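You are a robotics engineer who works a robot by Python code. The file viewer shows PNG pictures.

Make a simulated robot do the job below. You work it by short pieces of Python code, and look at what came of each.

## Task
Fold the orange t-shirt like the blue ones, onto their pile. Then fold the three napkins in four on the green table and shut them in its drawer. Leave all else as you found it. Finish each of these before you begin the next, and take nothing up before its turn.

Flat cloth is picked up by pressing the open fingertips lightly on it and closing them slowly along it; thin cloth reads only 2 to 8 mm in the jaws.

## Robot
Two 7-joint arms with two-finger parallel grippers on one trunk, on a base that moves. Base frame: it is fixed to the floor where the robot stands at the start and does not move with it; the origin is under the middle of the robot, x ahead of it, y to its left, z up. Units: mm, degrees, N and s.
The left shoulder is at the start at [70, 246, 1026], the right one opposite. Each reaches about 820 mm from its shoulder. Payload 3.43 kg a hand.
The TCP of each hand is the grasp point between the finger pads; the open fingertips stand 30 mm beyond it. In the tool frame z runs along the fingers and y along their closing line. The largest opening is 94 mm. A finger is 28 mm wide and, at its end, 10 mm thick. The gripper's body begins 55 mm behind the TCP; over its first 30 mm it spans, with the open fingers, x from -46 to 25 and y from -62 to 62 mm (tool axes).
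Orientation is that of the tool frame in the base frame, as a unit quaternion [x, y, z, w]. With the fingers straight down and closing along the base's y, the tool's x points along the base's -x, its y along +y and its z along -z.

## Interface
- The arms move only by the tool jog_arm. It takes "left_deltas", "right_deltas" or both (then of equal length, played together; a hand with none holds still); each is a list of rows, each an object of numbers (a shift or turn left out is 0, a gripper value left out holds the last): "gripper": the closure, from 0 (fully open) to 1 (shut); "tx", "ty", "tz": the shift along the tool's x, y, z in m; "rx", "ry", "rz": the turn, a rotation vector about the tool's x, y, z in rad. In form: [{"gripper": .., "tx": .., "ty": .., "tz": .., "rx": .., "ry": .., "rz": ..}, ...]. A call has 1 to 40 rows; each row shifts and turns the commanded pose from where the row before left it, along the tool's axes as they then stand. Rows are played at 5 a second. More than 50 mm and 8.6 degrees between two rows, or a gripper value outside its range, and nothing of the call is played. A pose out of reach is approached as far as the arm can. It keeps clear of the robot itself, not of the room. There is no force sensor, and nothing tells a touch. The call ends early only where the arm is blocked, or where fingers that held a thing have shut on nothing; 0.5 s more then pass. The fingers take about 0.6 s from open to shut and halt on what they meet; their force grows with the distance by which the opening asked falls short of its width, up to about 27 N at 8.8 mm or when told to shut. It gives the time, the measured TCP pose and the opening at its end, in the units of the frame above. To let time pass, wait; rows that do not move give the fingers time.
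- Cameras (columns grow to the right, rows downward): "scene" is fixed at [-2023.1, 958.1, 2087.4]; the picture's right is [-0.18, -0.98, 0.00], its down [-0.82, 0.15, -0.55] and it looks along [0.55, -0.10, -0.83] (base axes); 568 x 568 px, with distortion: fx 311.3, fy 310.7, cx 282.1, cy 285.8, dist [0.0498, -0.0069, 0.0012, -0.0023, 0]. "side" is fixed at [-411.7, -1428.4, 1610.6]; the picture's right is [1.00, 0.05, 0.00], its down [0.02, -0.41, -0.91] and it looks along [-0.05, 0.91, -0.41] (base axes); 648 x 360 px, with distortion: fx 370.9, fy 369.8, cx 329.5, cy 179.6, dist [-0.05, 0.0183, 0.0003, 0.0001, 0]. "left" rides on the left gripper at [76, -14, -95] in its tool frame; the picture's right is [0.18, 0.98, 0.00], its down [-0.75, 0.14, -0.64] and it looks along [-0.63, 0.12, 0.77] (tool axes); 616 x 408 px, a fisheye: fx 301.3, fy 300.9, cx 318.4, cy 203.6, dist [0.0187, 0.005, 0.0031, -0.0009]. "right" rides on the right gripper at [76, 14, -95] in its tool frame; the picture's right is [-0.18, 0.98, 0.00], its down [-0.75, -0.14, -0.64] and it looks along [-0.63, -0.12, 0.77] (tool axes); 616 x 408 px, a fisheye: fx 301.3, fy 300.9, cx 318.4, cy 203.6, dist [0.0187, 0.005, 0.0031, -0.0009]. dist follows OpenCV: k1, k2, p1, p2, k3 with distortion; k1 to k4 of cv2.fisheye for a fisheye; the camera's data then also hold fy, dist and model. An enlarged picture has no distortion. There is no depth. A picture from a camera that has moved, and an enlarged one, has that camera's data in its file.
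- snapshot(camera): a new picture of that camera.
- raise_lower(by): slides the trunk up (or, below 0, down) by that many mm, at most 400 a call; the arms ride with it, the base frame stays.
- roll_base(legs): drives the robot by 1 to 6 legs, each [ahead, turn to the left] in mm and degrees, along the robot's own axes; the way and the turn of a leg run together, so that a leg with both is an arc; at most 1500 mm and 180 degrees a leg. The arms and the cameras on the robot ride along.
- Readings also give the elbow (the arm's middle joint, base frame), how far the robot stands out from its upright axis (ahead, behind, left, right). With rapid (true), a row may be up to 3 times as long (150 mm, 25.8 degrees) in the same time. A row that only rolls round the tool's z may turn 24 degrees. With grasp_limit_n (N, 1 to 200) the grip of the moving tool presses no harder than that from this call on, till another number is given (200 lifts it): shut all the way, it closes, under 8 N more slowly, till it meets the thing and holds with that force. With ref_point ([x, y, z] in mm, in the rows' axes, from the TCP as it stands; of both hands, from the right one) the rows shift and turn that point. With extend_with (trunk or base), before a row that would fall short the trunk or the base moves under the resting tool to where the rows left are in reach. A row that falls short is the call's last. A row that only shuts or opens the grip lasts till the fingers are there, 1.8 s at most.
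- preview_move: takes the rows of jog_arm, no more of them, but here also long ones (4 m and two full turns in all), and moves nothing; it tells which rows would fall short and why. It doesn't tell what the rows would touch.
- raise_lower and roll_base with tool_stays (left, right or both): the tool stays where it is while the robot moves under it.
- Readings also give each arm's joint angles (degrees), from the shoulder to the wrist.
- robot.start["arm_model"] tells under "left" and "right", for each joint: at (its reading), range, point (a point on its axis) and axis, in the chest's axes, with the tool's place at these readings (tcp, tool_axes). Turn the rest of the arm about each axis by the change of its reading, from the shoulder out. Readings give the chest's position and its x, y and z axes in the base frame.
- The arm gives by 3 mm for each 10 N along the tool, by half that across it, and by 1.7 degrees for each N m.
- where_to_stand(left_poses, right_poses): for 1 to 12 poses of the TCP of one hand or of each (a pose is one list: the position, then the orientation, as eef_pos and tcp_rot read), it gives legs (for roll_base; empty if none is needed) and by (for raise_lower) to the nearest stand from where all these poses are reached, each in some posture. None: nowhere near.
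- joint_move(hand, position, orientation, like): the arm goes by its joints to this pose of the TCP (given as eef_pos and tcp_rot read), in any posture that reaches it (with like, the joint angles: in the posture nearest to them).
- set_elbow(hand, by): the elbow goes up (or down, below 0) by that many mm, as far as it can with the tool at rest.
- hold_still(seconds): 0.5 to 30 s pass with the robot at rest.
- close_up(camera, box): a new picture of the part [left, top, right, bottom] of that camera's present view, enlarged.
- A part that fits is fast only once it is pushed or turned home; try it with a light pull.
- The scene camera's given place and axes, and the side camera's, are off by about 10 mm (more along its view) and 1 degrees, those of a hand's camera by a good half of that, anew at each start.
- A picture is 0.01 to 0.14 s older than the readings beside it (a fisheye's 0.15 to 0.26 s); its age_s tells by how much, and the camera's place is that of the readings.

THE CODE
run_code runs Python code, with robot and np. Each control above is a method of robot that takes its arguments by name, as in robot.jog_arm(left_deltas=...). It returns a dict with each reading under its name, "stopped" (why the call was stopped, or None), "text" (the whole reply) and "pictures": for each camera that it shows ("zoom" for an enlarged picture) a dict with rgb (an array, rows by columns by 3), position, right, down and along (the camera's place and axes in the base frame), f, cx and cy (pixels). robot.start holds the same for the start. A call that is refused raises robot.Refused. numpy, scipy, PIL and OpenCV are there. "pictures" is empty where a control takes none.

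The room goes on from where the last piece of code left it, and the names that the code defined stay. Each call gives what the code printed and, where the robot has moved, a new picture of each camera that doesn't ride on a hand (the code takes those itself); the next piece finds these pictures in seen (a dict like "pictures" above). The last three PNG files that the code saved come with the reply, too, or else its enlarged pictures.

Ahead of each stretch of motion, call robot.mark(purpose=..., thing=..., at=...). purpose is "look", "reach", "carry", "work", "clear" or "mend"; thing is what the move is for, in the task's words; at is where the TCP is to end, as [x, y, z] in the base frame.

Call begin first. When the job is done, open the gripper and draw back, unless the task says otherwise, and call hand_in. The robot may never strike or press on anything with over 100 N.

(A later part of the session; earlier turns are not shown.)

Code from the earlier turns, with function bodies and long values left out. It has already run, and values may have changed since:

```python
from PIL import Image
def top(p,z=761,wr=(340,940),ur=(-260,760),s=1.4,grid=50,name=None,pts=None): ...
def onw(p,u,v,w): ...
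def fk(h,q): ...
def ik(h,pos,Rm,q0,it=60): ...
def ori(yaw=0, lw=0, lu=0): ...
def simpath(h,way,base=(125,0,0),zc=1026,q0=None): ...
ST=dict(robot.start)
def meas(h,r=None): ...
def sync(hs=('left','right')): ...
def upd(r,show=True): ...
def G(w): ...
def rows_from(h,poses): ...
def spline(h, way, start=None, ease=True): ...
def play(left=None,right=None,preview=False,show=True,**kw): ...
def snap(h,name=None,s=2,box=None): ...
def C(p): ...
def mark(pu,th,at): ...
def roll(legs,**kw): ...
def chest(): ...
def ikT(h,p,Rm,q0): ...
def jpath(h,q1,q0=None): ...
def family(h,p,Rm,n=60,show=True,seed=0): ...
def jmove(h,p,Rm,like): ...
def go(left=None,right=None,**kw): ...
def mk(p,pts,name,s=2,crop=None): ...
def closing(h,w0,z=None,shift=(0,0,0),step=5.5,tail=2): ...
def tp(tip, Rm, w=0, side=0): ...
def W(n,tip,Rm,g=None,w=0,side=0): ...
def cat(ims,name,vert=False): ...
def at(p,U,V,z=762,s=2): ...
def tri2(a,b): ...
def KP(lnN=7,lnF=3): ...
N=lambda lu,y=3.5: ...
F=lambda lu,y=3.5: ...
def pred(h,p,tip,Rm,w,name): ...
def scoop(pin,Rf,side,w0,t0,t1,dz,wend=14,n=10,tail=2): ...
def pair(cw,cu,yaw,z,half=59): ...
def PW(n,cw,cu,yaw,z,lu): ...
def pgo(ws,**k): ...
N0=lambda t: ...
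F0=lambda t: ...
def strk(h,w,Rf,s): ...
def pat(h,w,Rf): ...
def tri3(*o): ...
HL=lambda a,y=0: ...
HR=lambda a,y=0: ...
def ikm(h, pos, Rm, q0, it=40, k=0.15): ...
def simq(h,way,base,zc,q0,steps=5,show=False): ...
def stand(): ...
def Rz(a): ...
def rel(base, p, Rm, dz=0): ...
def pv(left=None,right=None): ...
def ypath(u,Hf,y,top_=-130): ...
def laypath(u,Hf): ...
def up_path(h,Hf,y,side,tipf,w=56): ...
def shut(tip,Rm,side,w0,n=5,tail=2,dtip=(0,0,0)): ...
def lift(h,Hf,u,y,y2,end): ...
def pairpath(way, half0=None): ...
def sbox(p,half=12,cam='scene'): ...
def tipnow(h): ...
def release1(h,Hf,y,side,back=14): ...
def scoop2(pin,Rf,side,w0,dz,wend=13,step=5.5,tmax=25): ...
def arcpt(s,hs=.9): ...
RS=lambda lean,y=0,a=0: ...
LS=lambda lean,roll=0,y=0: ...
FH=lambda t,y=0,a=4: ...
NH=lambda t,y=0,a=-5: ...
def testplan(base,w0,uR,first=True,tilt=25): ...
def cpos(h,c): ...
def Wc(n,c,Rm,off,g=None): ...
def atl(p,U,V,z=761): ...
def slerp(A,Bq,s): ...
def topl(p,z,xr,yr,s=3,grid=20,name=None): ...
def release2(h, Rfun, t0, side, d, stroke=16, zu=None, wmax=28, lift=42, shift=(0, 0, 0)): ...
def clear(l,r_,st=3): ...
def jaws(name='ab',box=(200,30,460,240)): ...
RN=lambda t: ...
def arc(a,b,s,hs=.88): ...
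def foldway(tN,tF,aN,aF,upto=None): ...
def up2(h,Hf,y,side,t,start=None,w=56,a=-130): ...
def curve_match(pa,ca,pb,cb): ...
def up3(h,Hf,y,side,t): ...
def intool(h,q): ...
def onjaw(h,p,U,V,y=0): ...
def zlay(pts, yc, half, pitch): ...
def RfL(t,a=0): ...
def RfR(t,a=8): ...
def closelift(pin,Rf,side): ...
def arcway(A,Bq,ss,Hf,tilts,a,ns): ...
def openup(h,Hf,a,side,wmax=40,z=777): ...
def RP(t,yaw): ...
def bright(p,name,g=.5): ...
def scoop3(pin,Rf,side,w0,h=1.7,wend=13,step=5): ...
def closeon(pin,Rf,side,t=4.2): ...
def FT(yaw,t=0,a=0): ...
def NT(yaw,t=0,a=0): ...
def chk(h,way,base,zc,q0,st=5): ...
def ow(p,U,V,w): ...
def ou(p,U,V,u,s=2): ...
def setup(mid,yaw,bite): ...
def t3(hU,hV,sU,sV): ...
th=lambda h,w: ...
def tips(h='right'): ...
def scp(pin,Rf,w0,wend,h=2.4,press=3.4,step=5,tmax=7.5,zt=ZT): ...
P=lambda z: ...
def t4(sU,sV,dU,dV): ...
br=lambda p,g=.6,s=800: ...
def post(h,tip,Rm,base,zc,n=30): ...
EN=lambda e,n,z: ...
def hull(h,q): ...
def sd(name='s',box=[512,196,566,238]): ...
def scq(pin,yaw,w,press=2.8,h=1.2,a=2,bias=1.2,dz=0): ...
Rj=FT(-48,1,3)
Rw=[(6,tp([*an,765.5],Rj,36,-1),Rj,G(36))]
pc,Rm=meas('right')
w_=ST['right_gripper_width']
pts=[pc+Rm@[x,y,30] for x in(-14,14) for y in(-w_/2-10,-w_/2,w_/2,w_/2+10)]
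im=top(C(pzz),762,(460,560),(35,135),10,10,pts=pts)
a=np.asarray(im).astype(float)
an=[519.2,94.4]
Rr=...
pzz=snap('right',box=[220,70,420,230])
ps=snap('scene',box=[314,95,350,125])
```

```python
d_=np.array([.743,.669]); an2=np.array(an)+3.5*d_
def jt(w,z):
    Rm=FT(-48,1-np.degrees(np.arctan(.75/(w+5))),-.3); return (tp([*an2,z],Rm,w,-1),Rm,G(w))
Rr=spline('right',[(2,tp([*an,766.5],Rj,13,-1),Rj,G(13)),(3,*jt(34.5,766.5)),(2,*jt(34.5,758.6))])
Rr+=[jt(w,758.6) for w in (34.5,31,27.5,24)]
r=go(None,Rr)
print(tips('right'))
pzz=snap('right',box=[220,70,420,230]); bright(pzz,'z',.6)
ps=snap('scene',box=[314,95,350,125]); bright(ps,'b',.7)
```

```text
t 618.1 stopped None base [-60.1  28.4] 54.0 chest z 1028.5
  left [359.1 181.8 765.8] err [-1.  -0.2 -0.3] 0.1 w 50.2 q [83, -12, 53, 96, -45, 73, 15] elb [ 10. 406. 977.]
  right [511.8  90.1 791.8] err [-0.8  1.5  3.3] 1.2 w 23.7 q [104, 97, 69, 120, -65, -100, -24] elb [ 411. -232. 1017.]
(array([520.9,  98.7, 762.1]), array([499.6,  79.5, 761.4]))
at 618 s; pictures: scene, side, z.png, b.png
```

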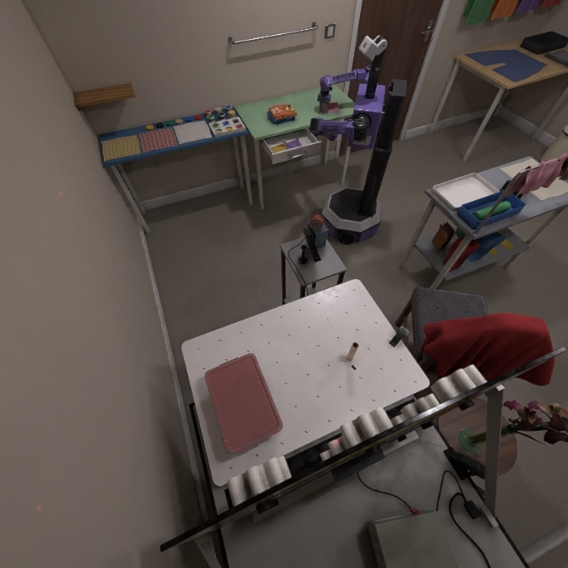

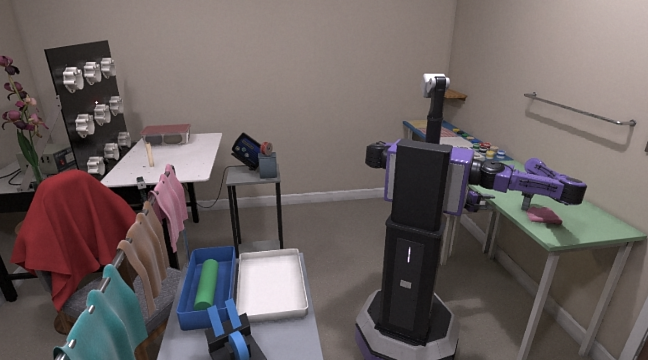

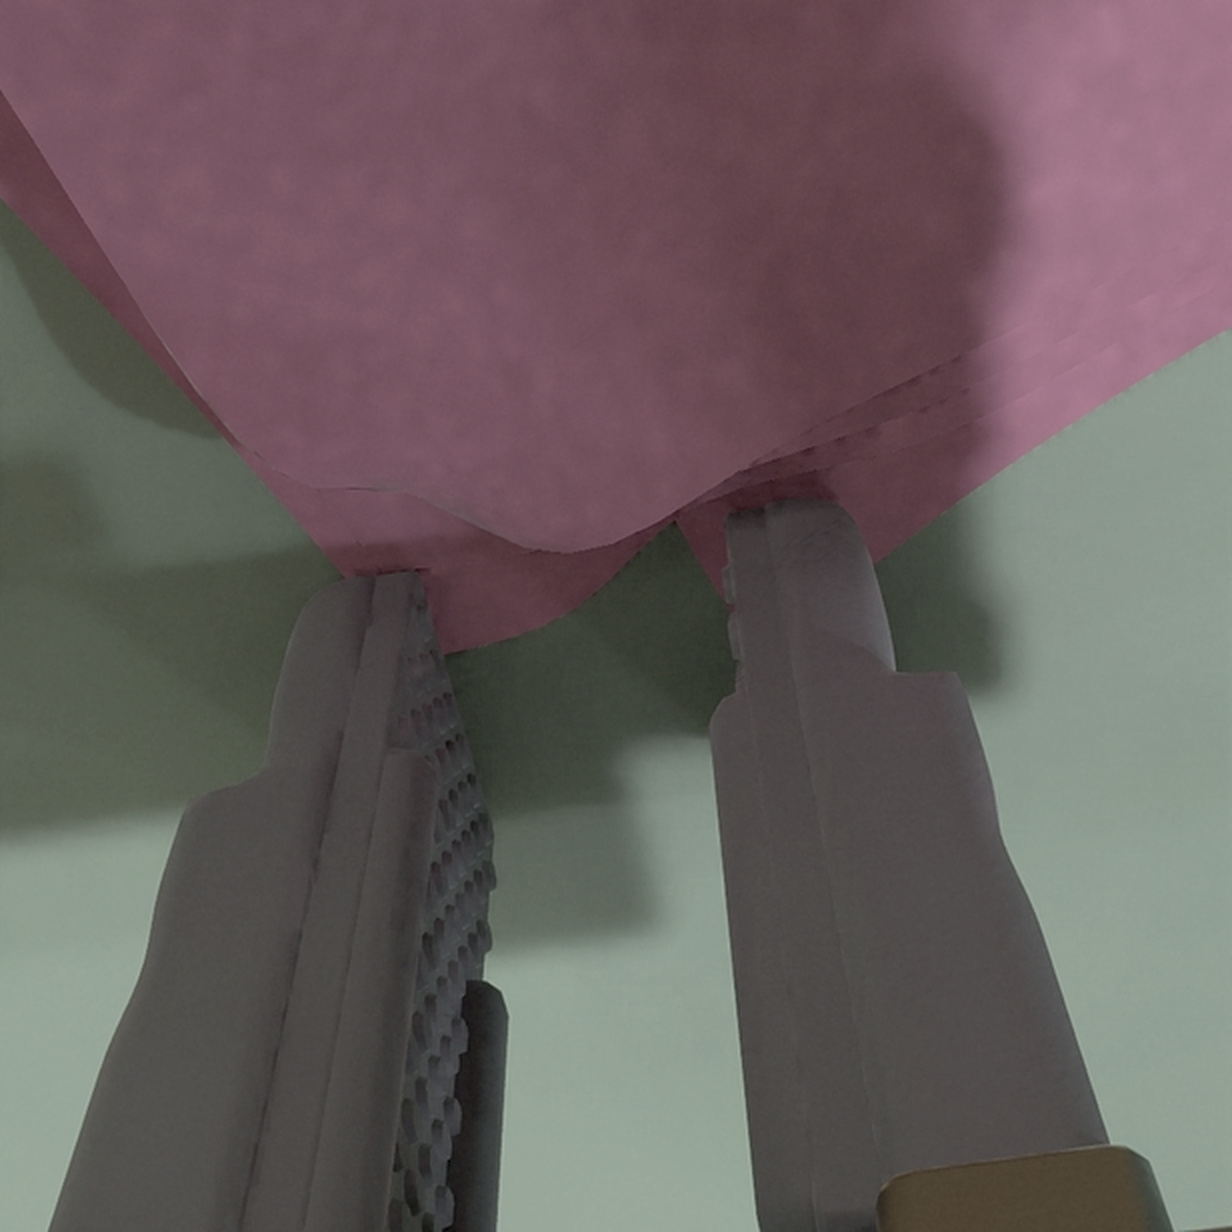

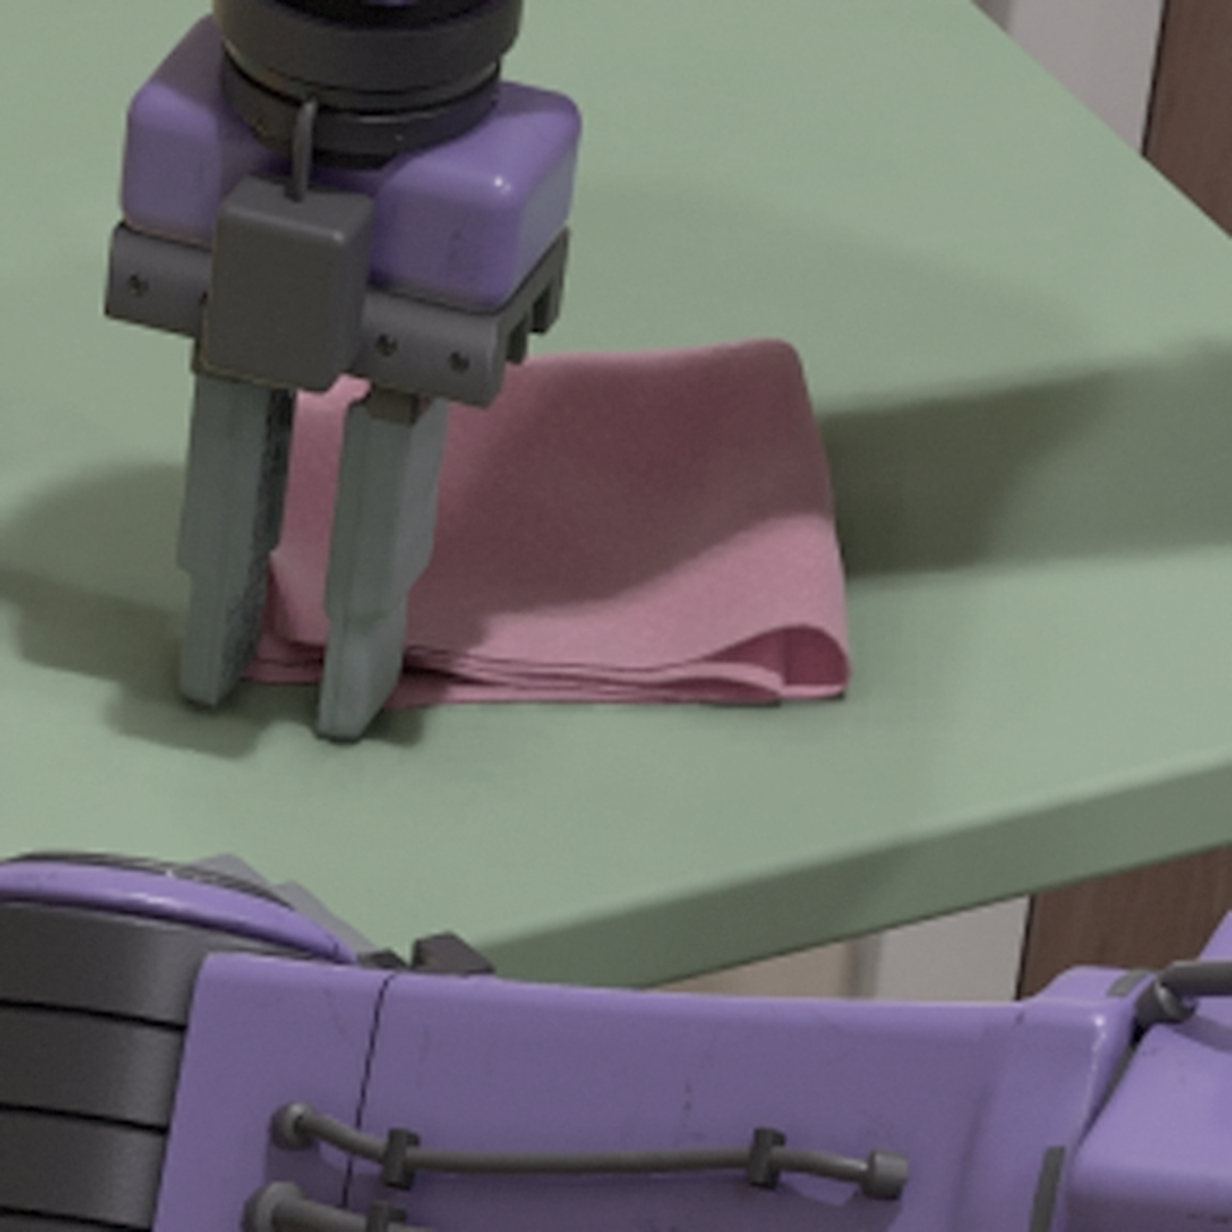

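```python
Rr=[jt(w,758.6) for w in (21,18,15.5,13,13)]
r=go(None,Rr)
ps=snap('scene',box=[314,95,350,125]); bright(ps,'a',.7)
pzz=snap('right',box=[220,70,420,230]); bright(pzz,'z',.6)
psd=sd()
```

```text
t 619.2 stopped None base [-60.1  28.4] 54.0 chest z 1028.5
  left [359.2 181.9 765.8] err [-0.9 -0.1 -0.3] 0.3 w 50.2 q [83, -12, 53, 96, -45, 73, 15] elb [ 10. 406. 977.]
  right [515.3  93.8 791.8] err [-1.1  1.7  3.4] 1.1 w 12.8 q [104, 96, 69, 120, -65, -99, -24] elb [ 413. -231. 1017.]
at 619 s; pictures: scene, side, a.png, z.png, s.png
```

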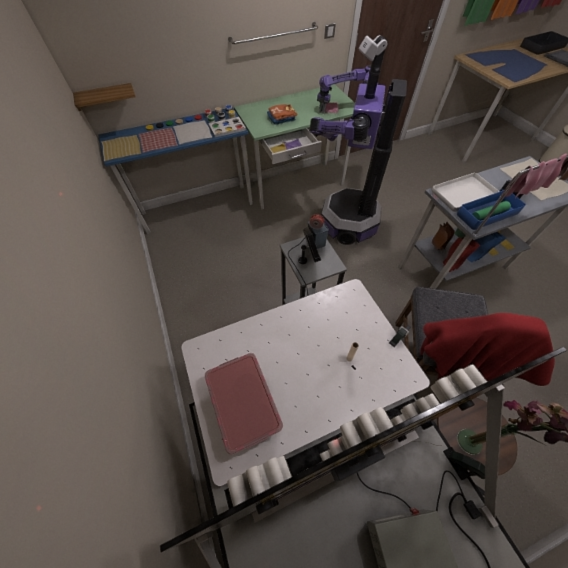

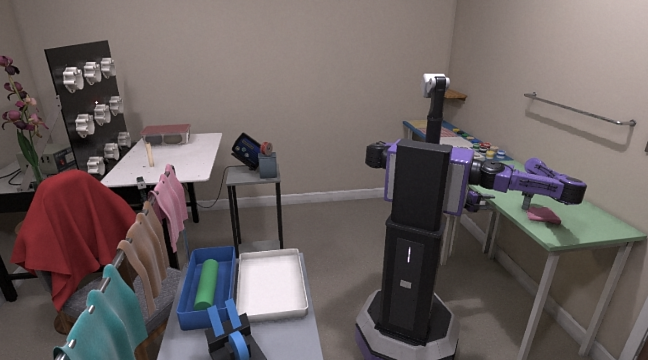

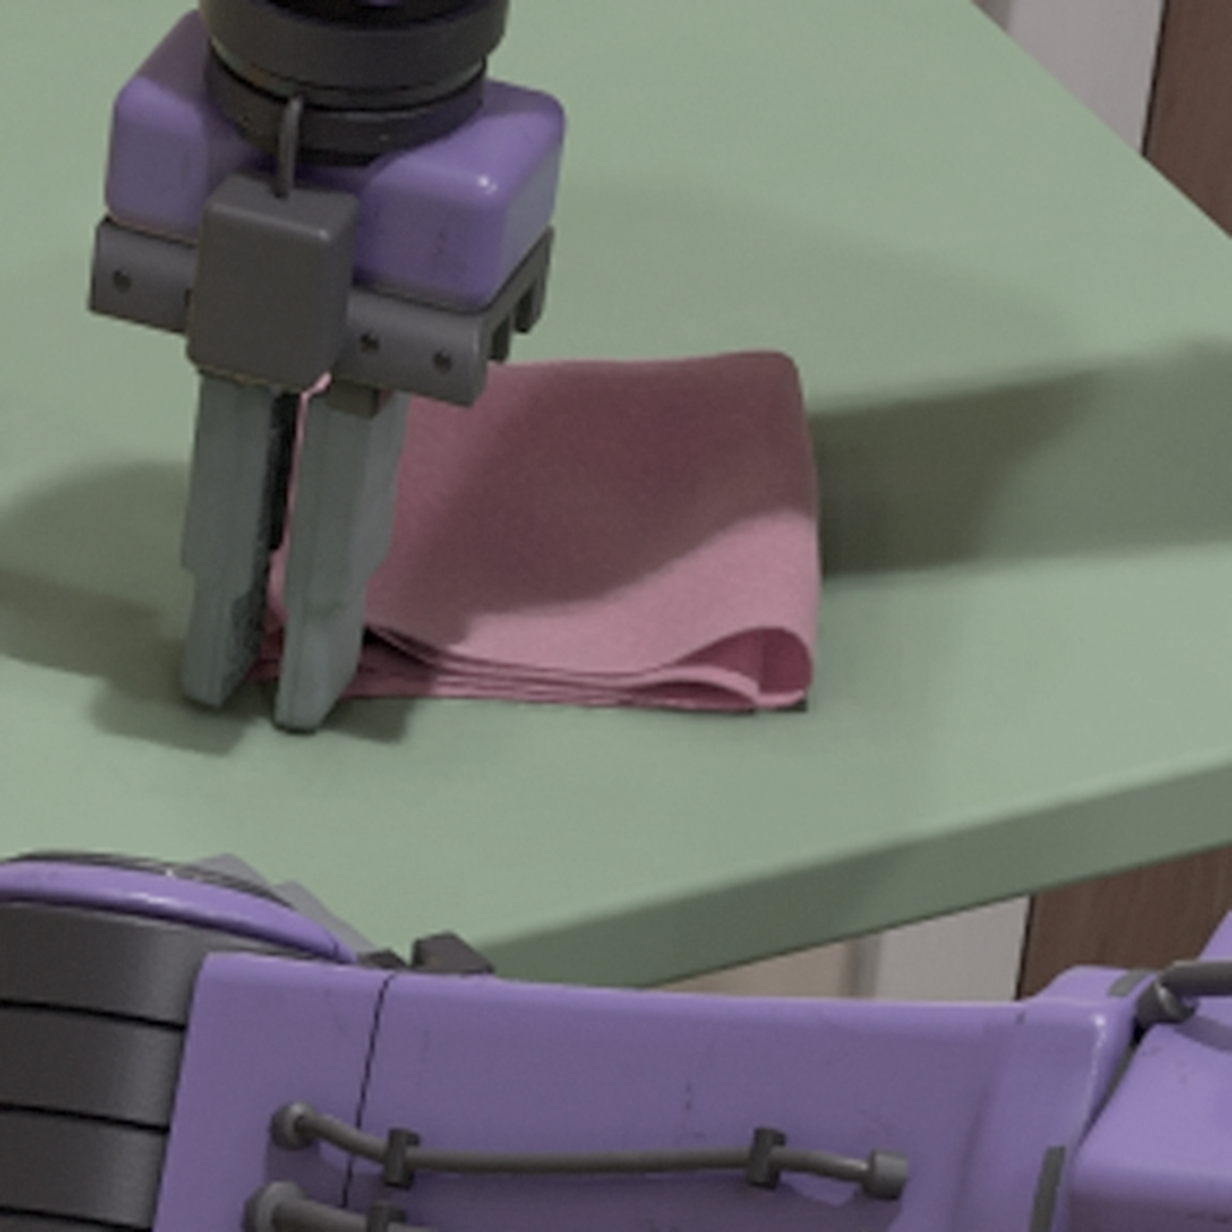

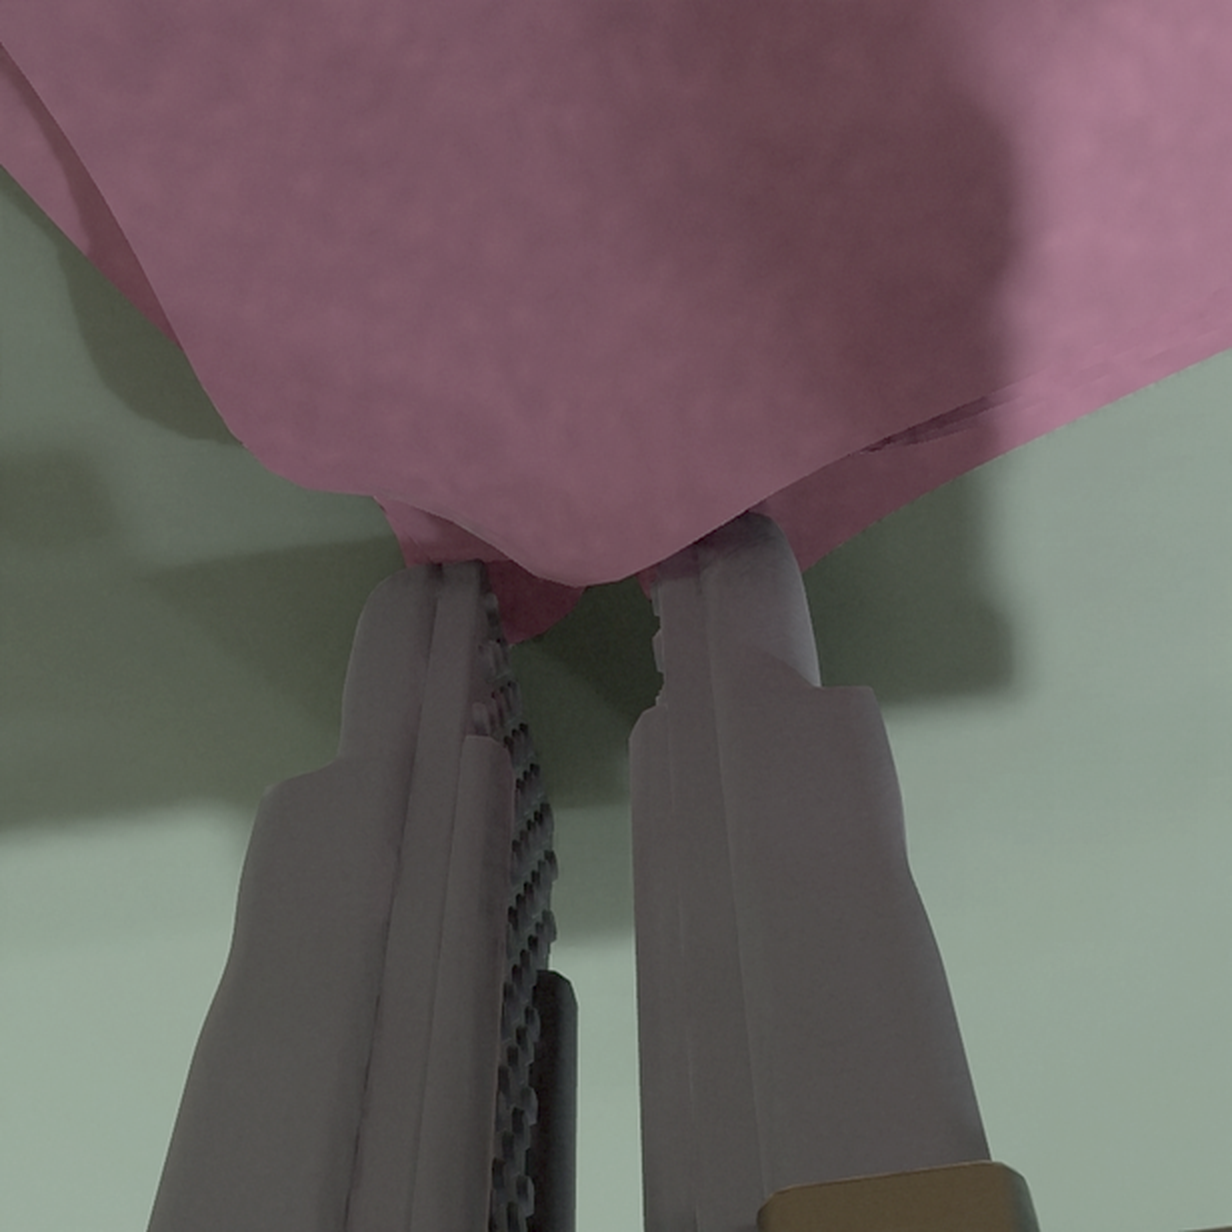

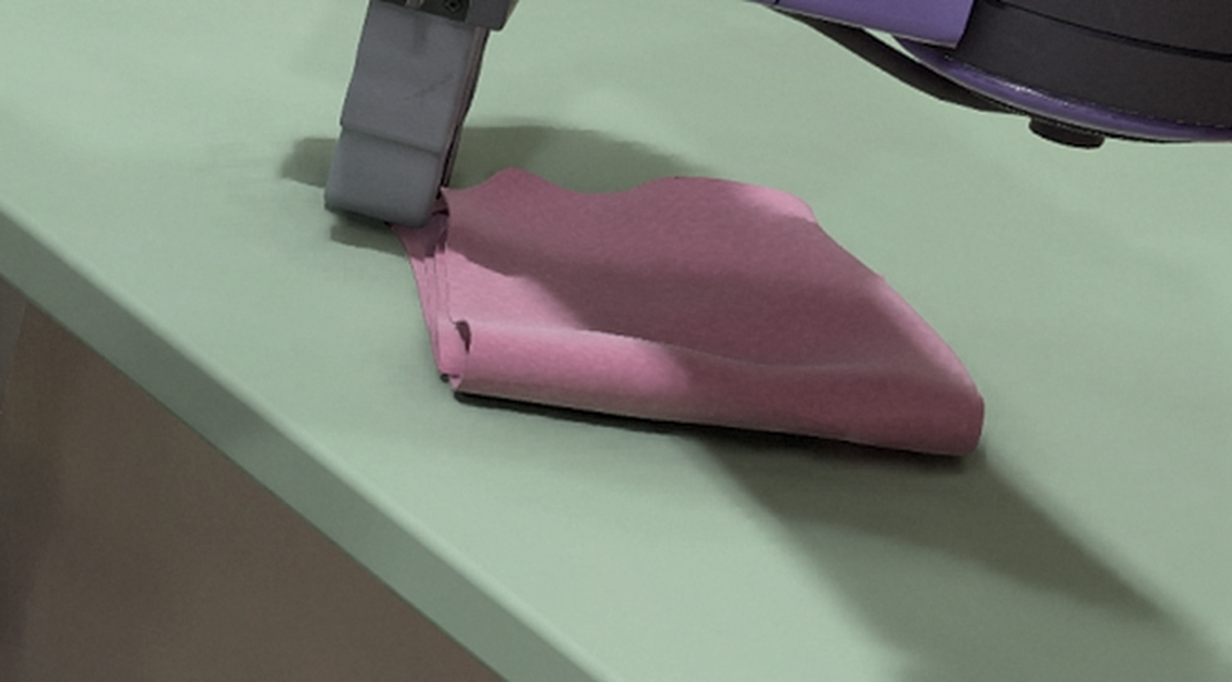

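```python
t0=tipnow('right'); out=np.array([-.669,.743,0])
Rw=[W(2,t0+[0,0,9]+2*out,FT(-48,-1,0)),W(3,t0+[0,0,45]+10*out,FT(-54),G(24)),W(9,[556,20,825],FT(-121),G(74))]
mark('reach','pink napkin',tp([556,10,759],FT(-121)))
r=go(None,spline('right',Rw))
pr=snap('right','r',2)
ps=snap('scene',box=[314,95,350,125]); bright(ps,'a',.7)
psd=sd()
```

```text
t 622.5 stopped None base [-60.1  28.4] 54.0 chest z 1028.4
  left [360.  182.  765.4] err [-0.2 -0.  -0.7] 0.2 w 50.2 q [83, -12, 53, 96, -45, 73, 15] elb [ 10. 406. 977.]
  right [556.2  19.9 855.1] err [ 0.2 -0.1  0.1] 1.4 w 74.2 q [105, 107, 80, 116, -52, -117, 44] elb [ 380. -268. 1009.]
at 622 s; pictures: scene, side, r.png, a.png, s.png
```

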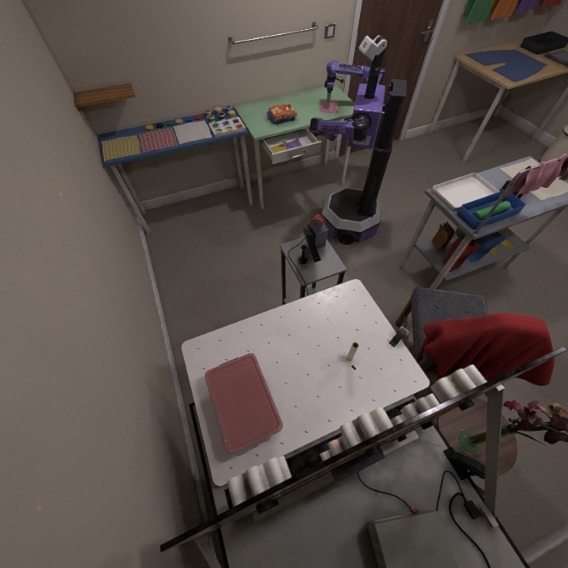

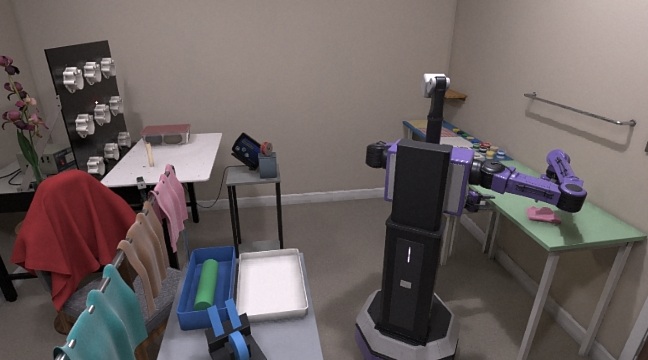

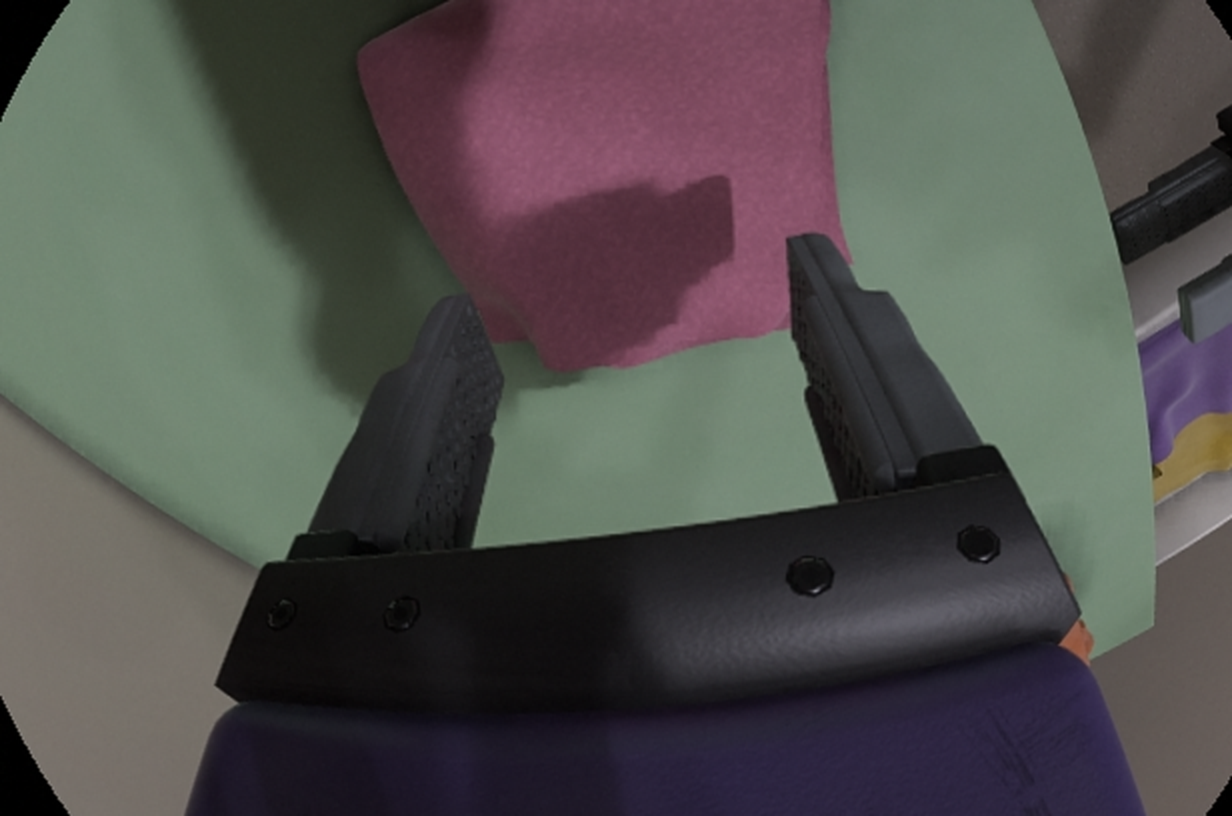

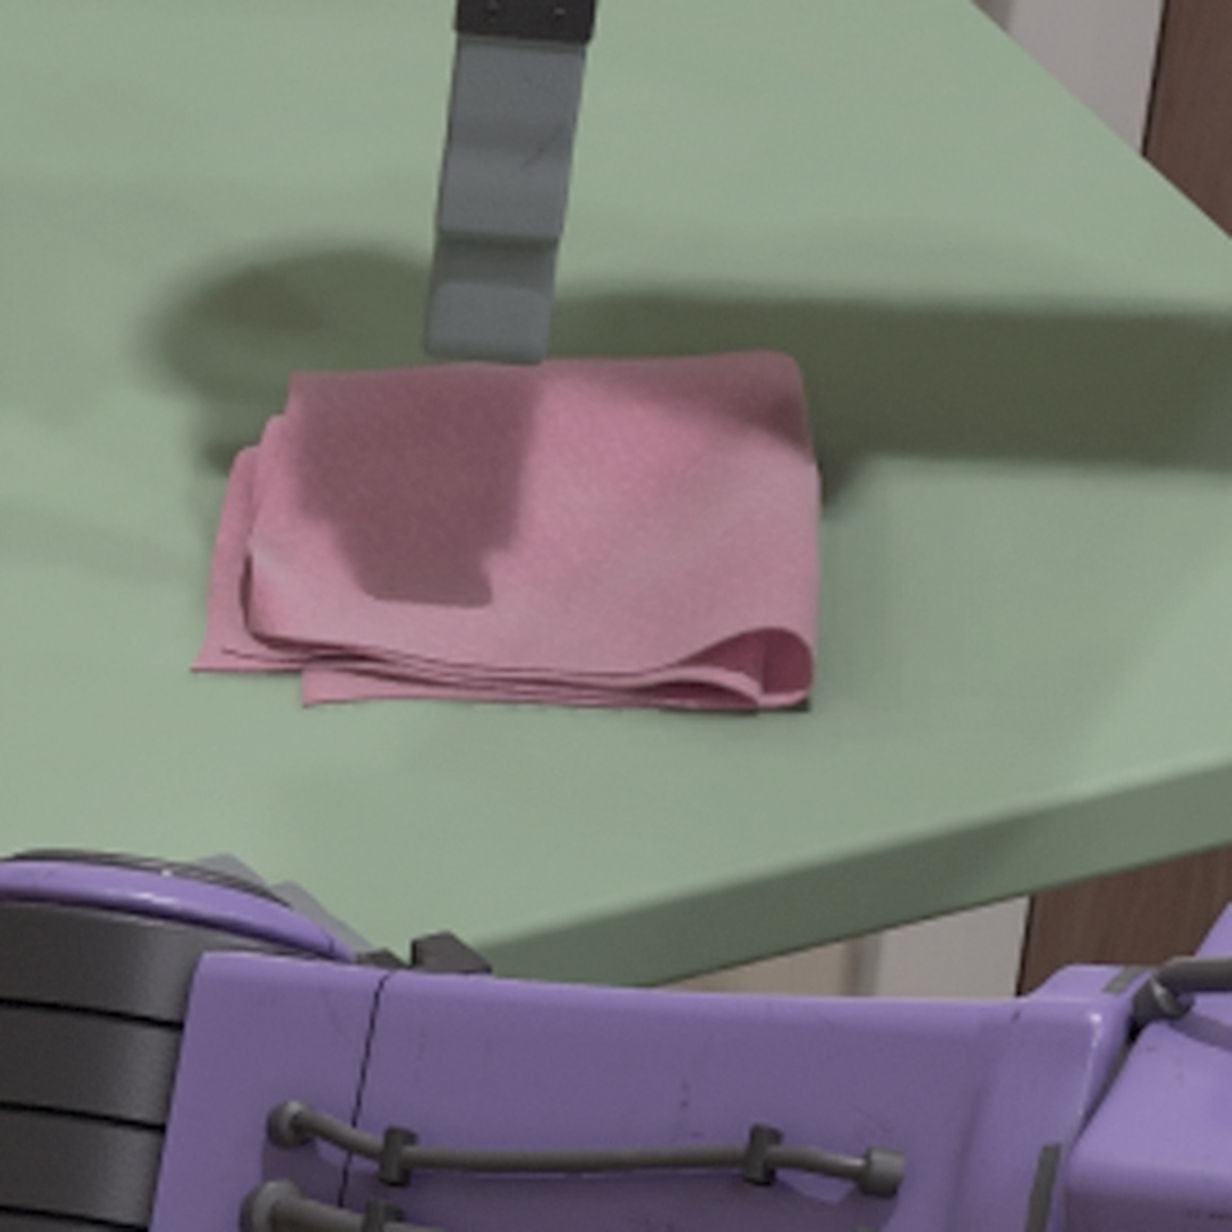

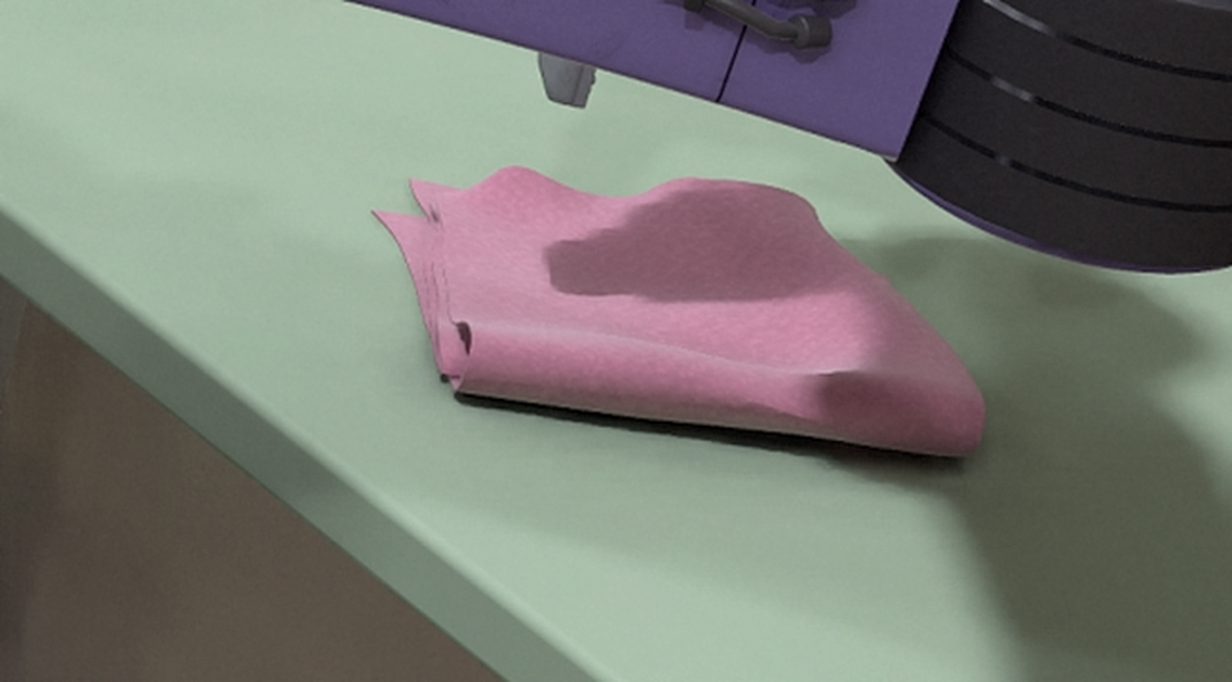

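```python
kb=1232/ps['rgb'].shape[1]; ks=1232/psd['rgb'].shape[1]
for nm,a,b in [('C3',(411,178),(191,668)),('C4',(372,210),(304,706)),('Ispine',(443,376),(758,708)),('Ospine',(460,385),(812,690)),('apex',(983,410),(795,362))]:
    print(nm,tri2((psd,*a,ks),(ps,*b,kb)))
top(C(pr),767,(430,680),(-110,140),4,20,'t1')
pzz=snap('right',box=[200,110,360,220]); bright(pzz,'z',.6)
```

```text
C3 (array([533.6, 105.4, 759.2]), [0.1, 0.1])
C4 (array([507.8,  88.5, 759.1]), [0.3, 0.3])
Ispine (array([460.9,  -7.3, 760.2]), [0.3, 0.3])
Ospine (array([456.7, -18.9, 764.1]), [0.5, 0.5])
apex (array([573.8, -75.4, 776.8]), [1.4, 1.4])
at 622 s; pictures: t1.png, z.png
```

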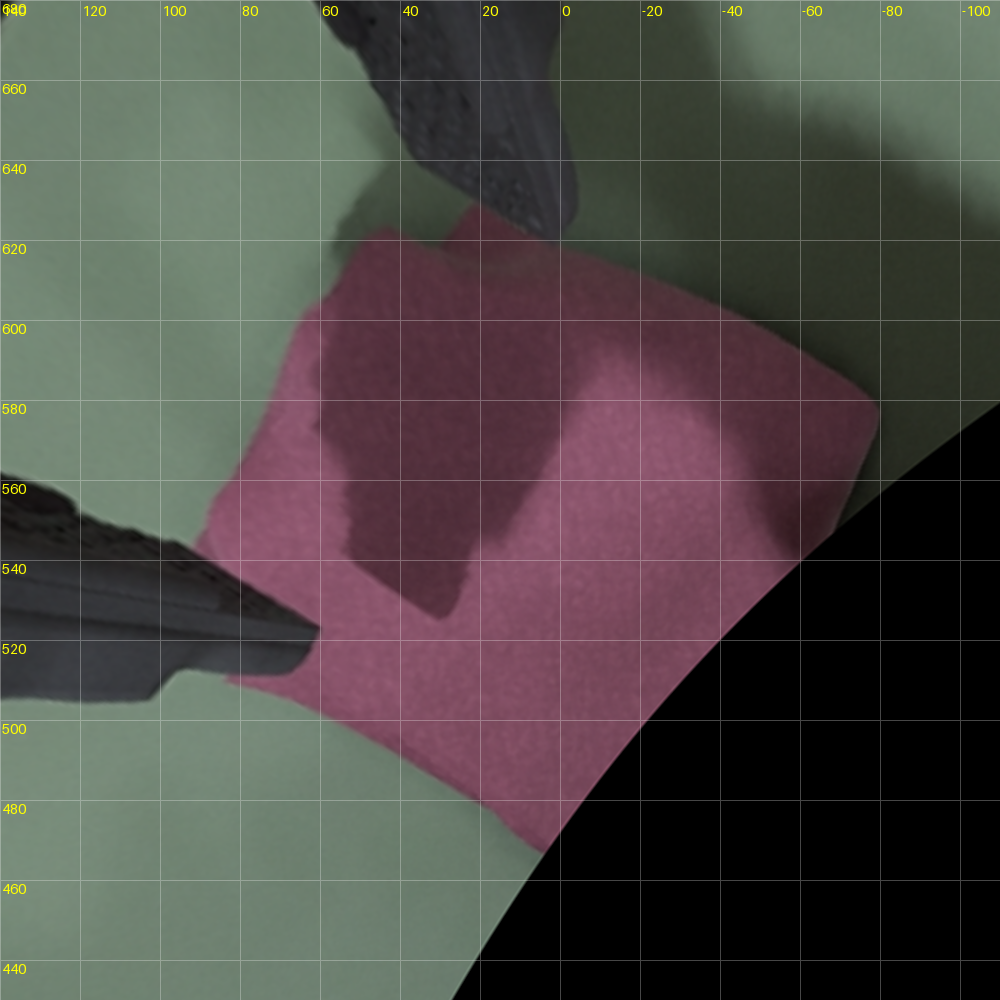

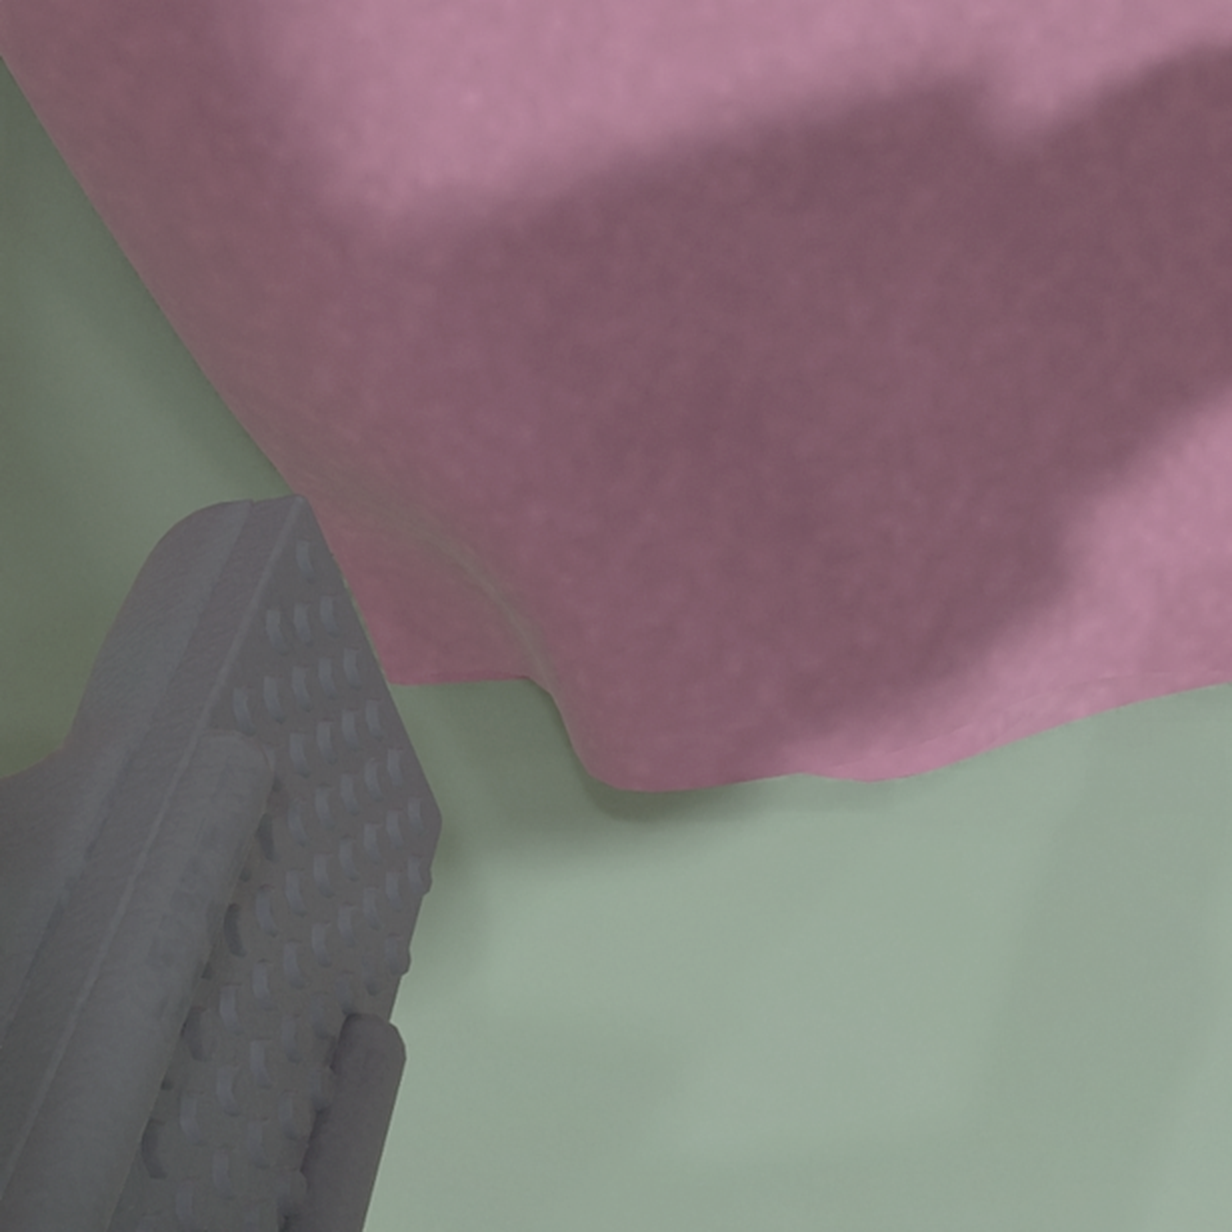

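```python
zc=759.6
Rw=[W(5,[542,20.5,768],FT(-116,-1.5)),W(2,[542,20.5,zc],FT(-116,-1.5)),W(1,[542,20.5,zc],FT(-116,-1.5)),W(7,[546,110,zc],FT(-141,-1.8))]
print(simq('right',[(w[1],w[2]) for w in Rw],stand(),1025,ST['right_joint angles'],5,False))
mark('carry','pink napkin',tp([440,184,zc],FT(-181)))
r=go(None,spline('right',Rw))
print(tips('right'))
pr=snap('right','r',2)
ps=snap('scene',box=[304,95,340,131]); bright(ps,'a',.7)
```

```text
(np.float64(0.004670942527591123), np.float64(24.520341737516617), array([ 102.1,   88.6,   70.3,  111. ,  -62.6, -101.1,   68.9]))
t 626.0 stopped None base [-60.1  28.4] 54.0 chest z 1028.5
  left [359.5 181.8 765.8] err [-0.7 -0.2 -0.3] 0.2 w 50.2 q [83, -12, 53, 96, -45, 73, 15] elb [ 10. 406. 977.]
  right [544.8 111.7 793.8] err [-0.6  1.   4.2] 1.5 w 74.2 q [103, 90, 70, 111, -63, -100, 67] elb [ 431. -203. 1025.]
(array([569. ,  83.1, 764.3]), array([518.6, 144.3, 763.3]))
at 626 s; pictures: scene, side, r.png, a.png
```

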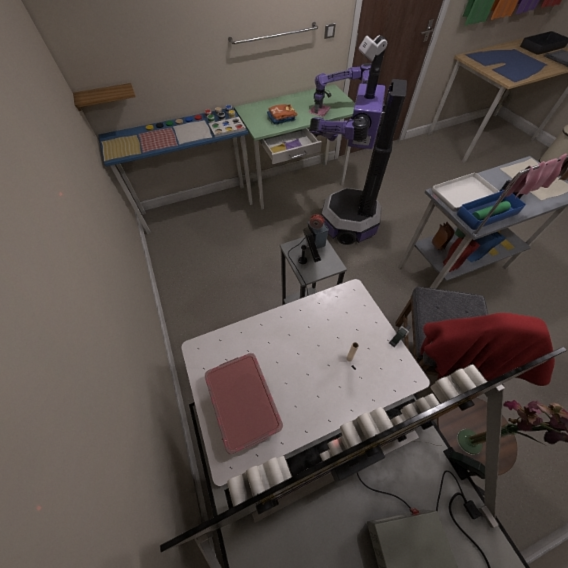

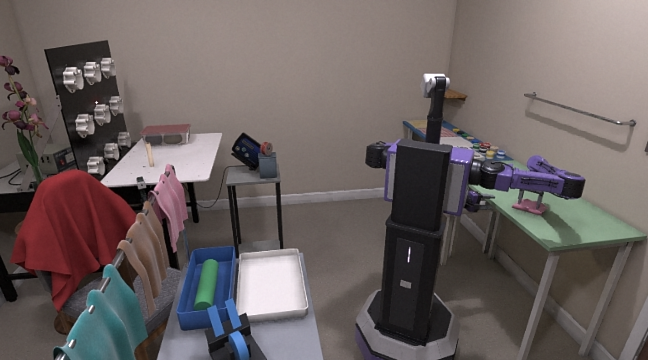

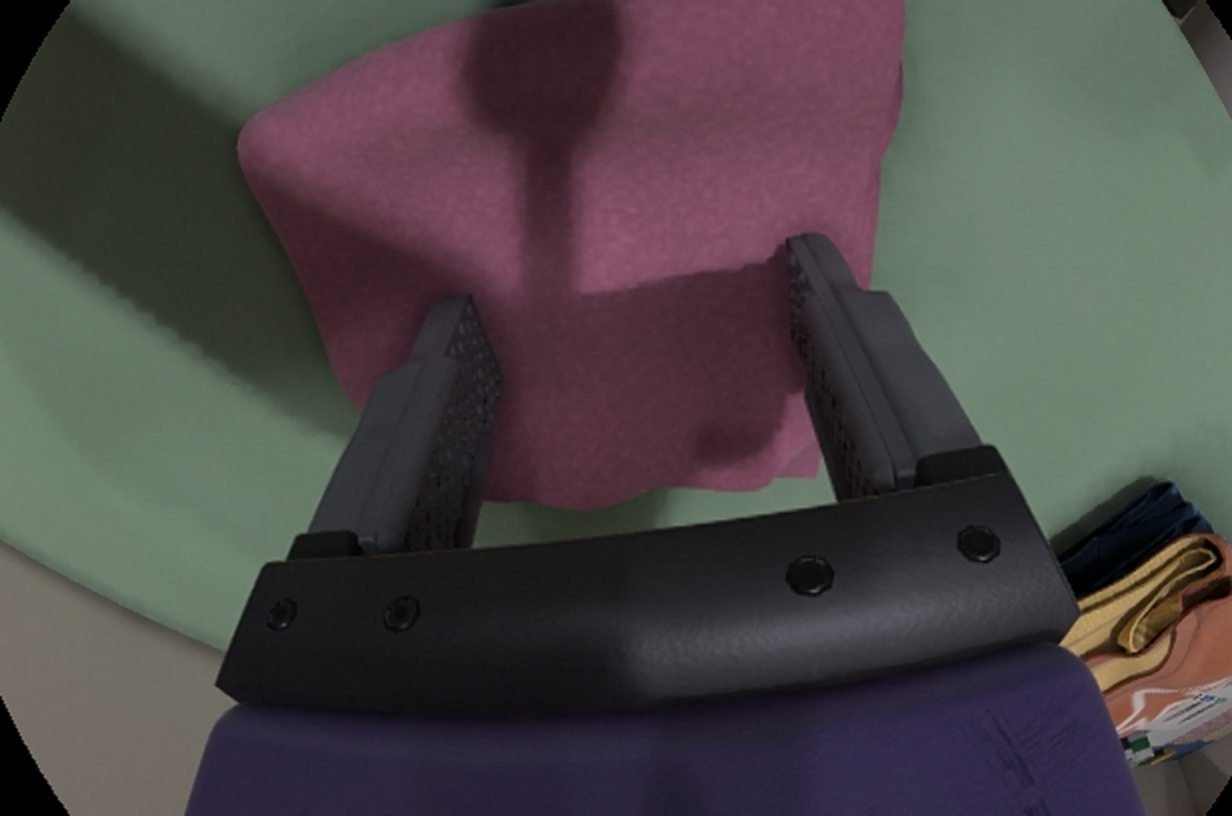

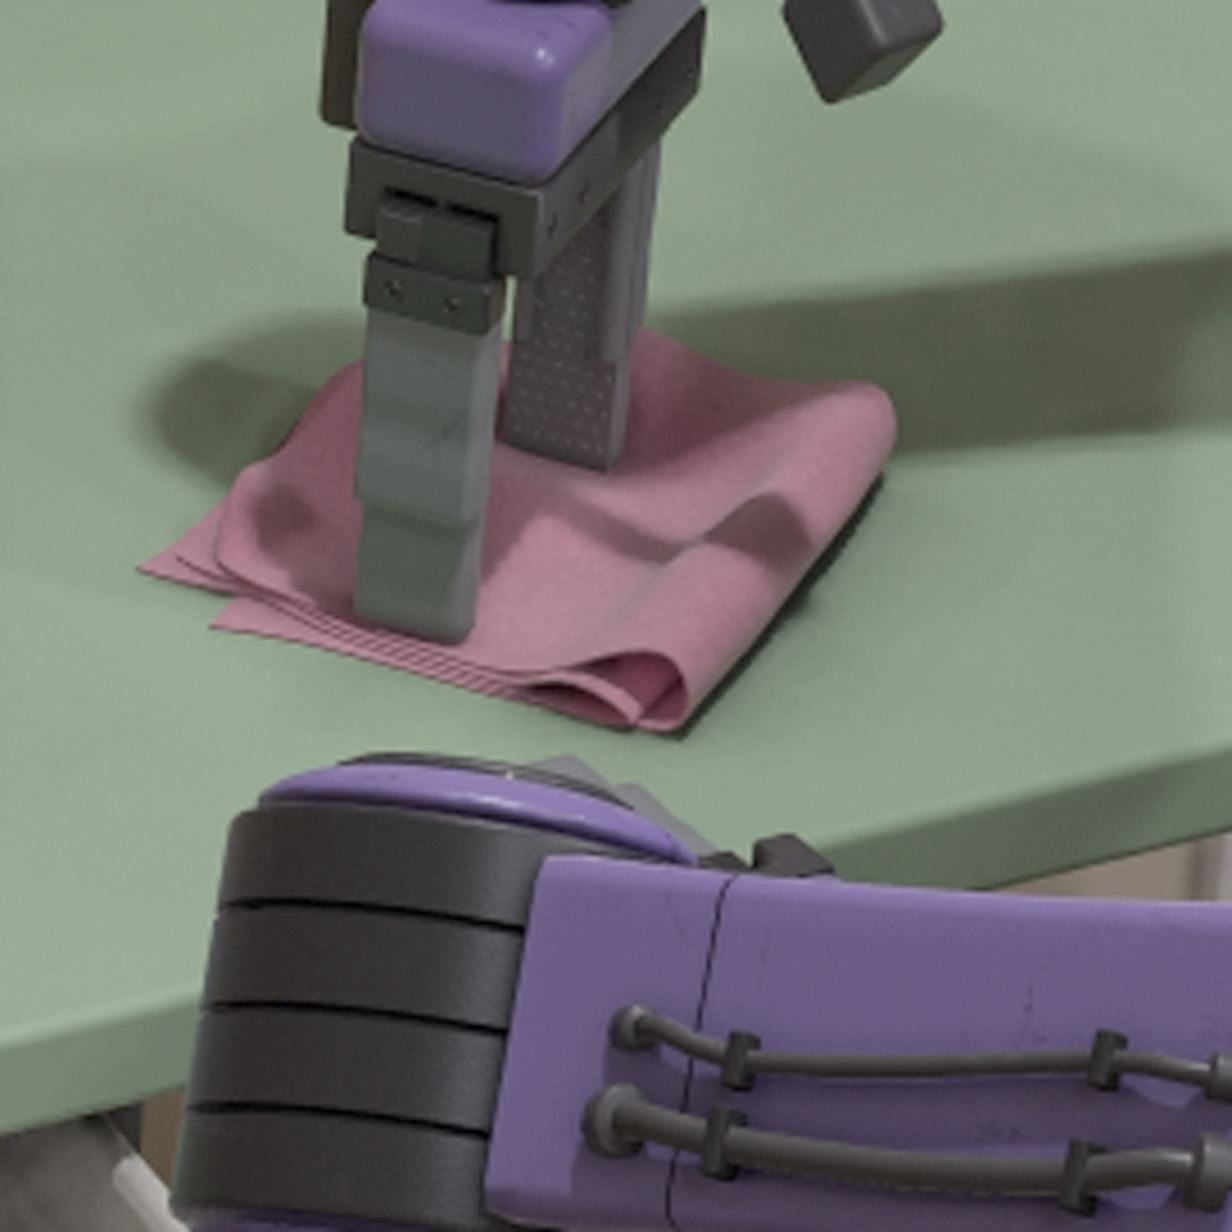

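```python
pc,Rm=meas('right')
for q,z in[((240,140),780),((380,48),775),((560,0),772),((903,40),770),((818,477),762),((345,385),775)]:
    x=at(pr,*q,z); print(x.round(), (Rm.T@(x-pc)).round()[:2])
Rw=[W(7,[520,178,zc],FT(-174,-2.1)),W(3,[485,185,zc],FT(-181,-2.1)),W(4,[438,184,zc],FT(-181,-2.1))]
L=spline('left',[W(8,[390,182,764],HR(-84),G(56))])
r=go(L,spline('right',Rw))
print(tips('right'))
pr=snap('right','r',2); pl=snap('left','l',2)
p=snap('scene',box=[290,100,340,150]); bright(p,'a',.7)
```

```text
[536.  15. 780.] [ 69. -69.]
[509.  37. 775.] [ 75. -35.]
[488.  65. 772.] [74. -0.]
[461. 123. 770.] [58. 63.]
[573. 193. 762.] [-73.  45.]
[595.  51. 775.] [  0. -78.]
t 629.2 stopped None base [-60.1  28.4] 54.0 chest z 1025.7
  left [359.7 181.6 766.9] err [-0.5 -0.4 -0.2] 0.2 w 56.0 q [84, -12, 54, 97, -45, 73, 14] elb [ 10. 407. 977.]
  right [437.5 186.9 793.9] err [-0.5  1.8  4.3] 1.4 w 74.2 q [104, 76, 68, 121, -62, -98, 129] elb [ 457. -141. 1038.]
(array([437. , 149.4, 764.4]), array([438.1, 228.6, 763.4]))
at 629 s; pictures: scene, side, r.png, l.png, a.png
```

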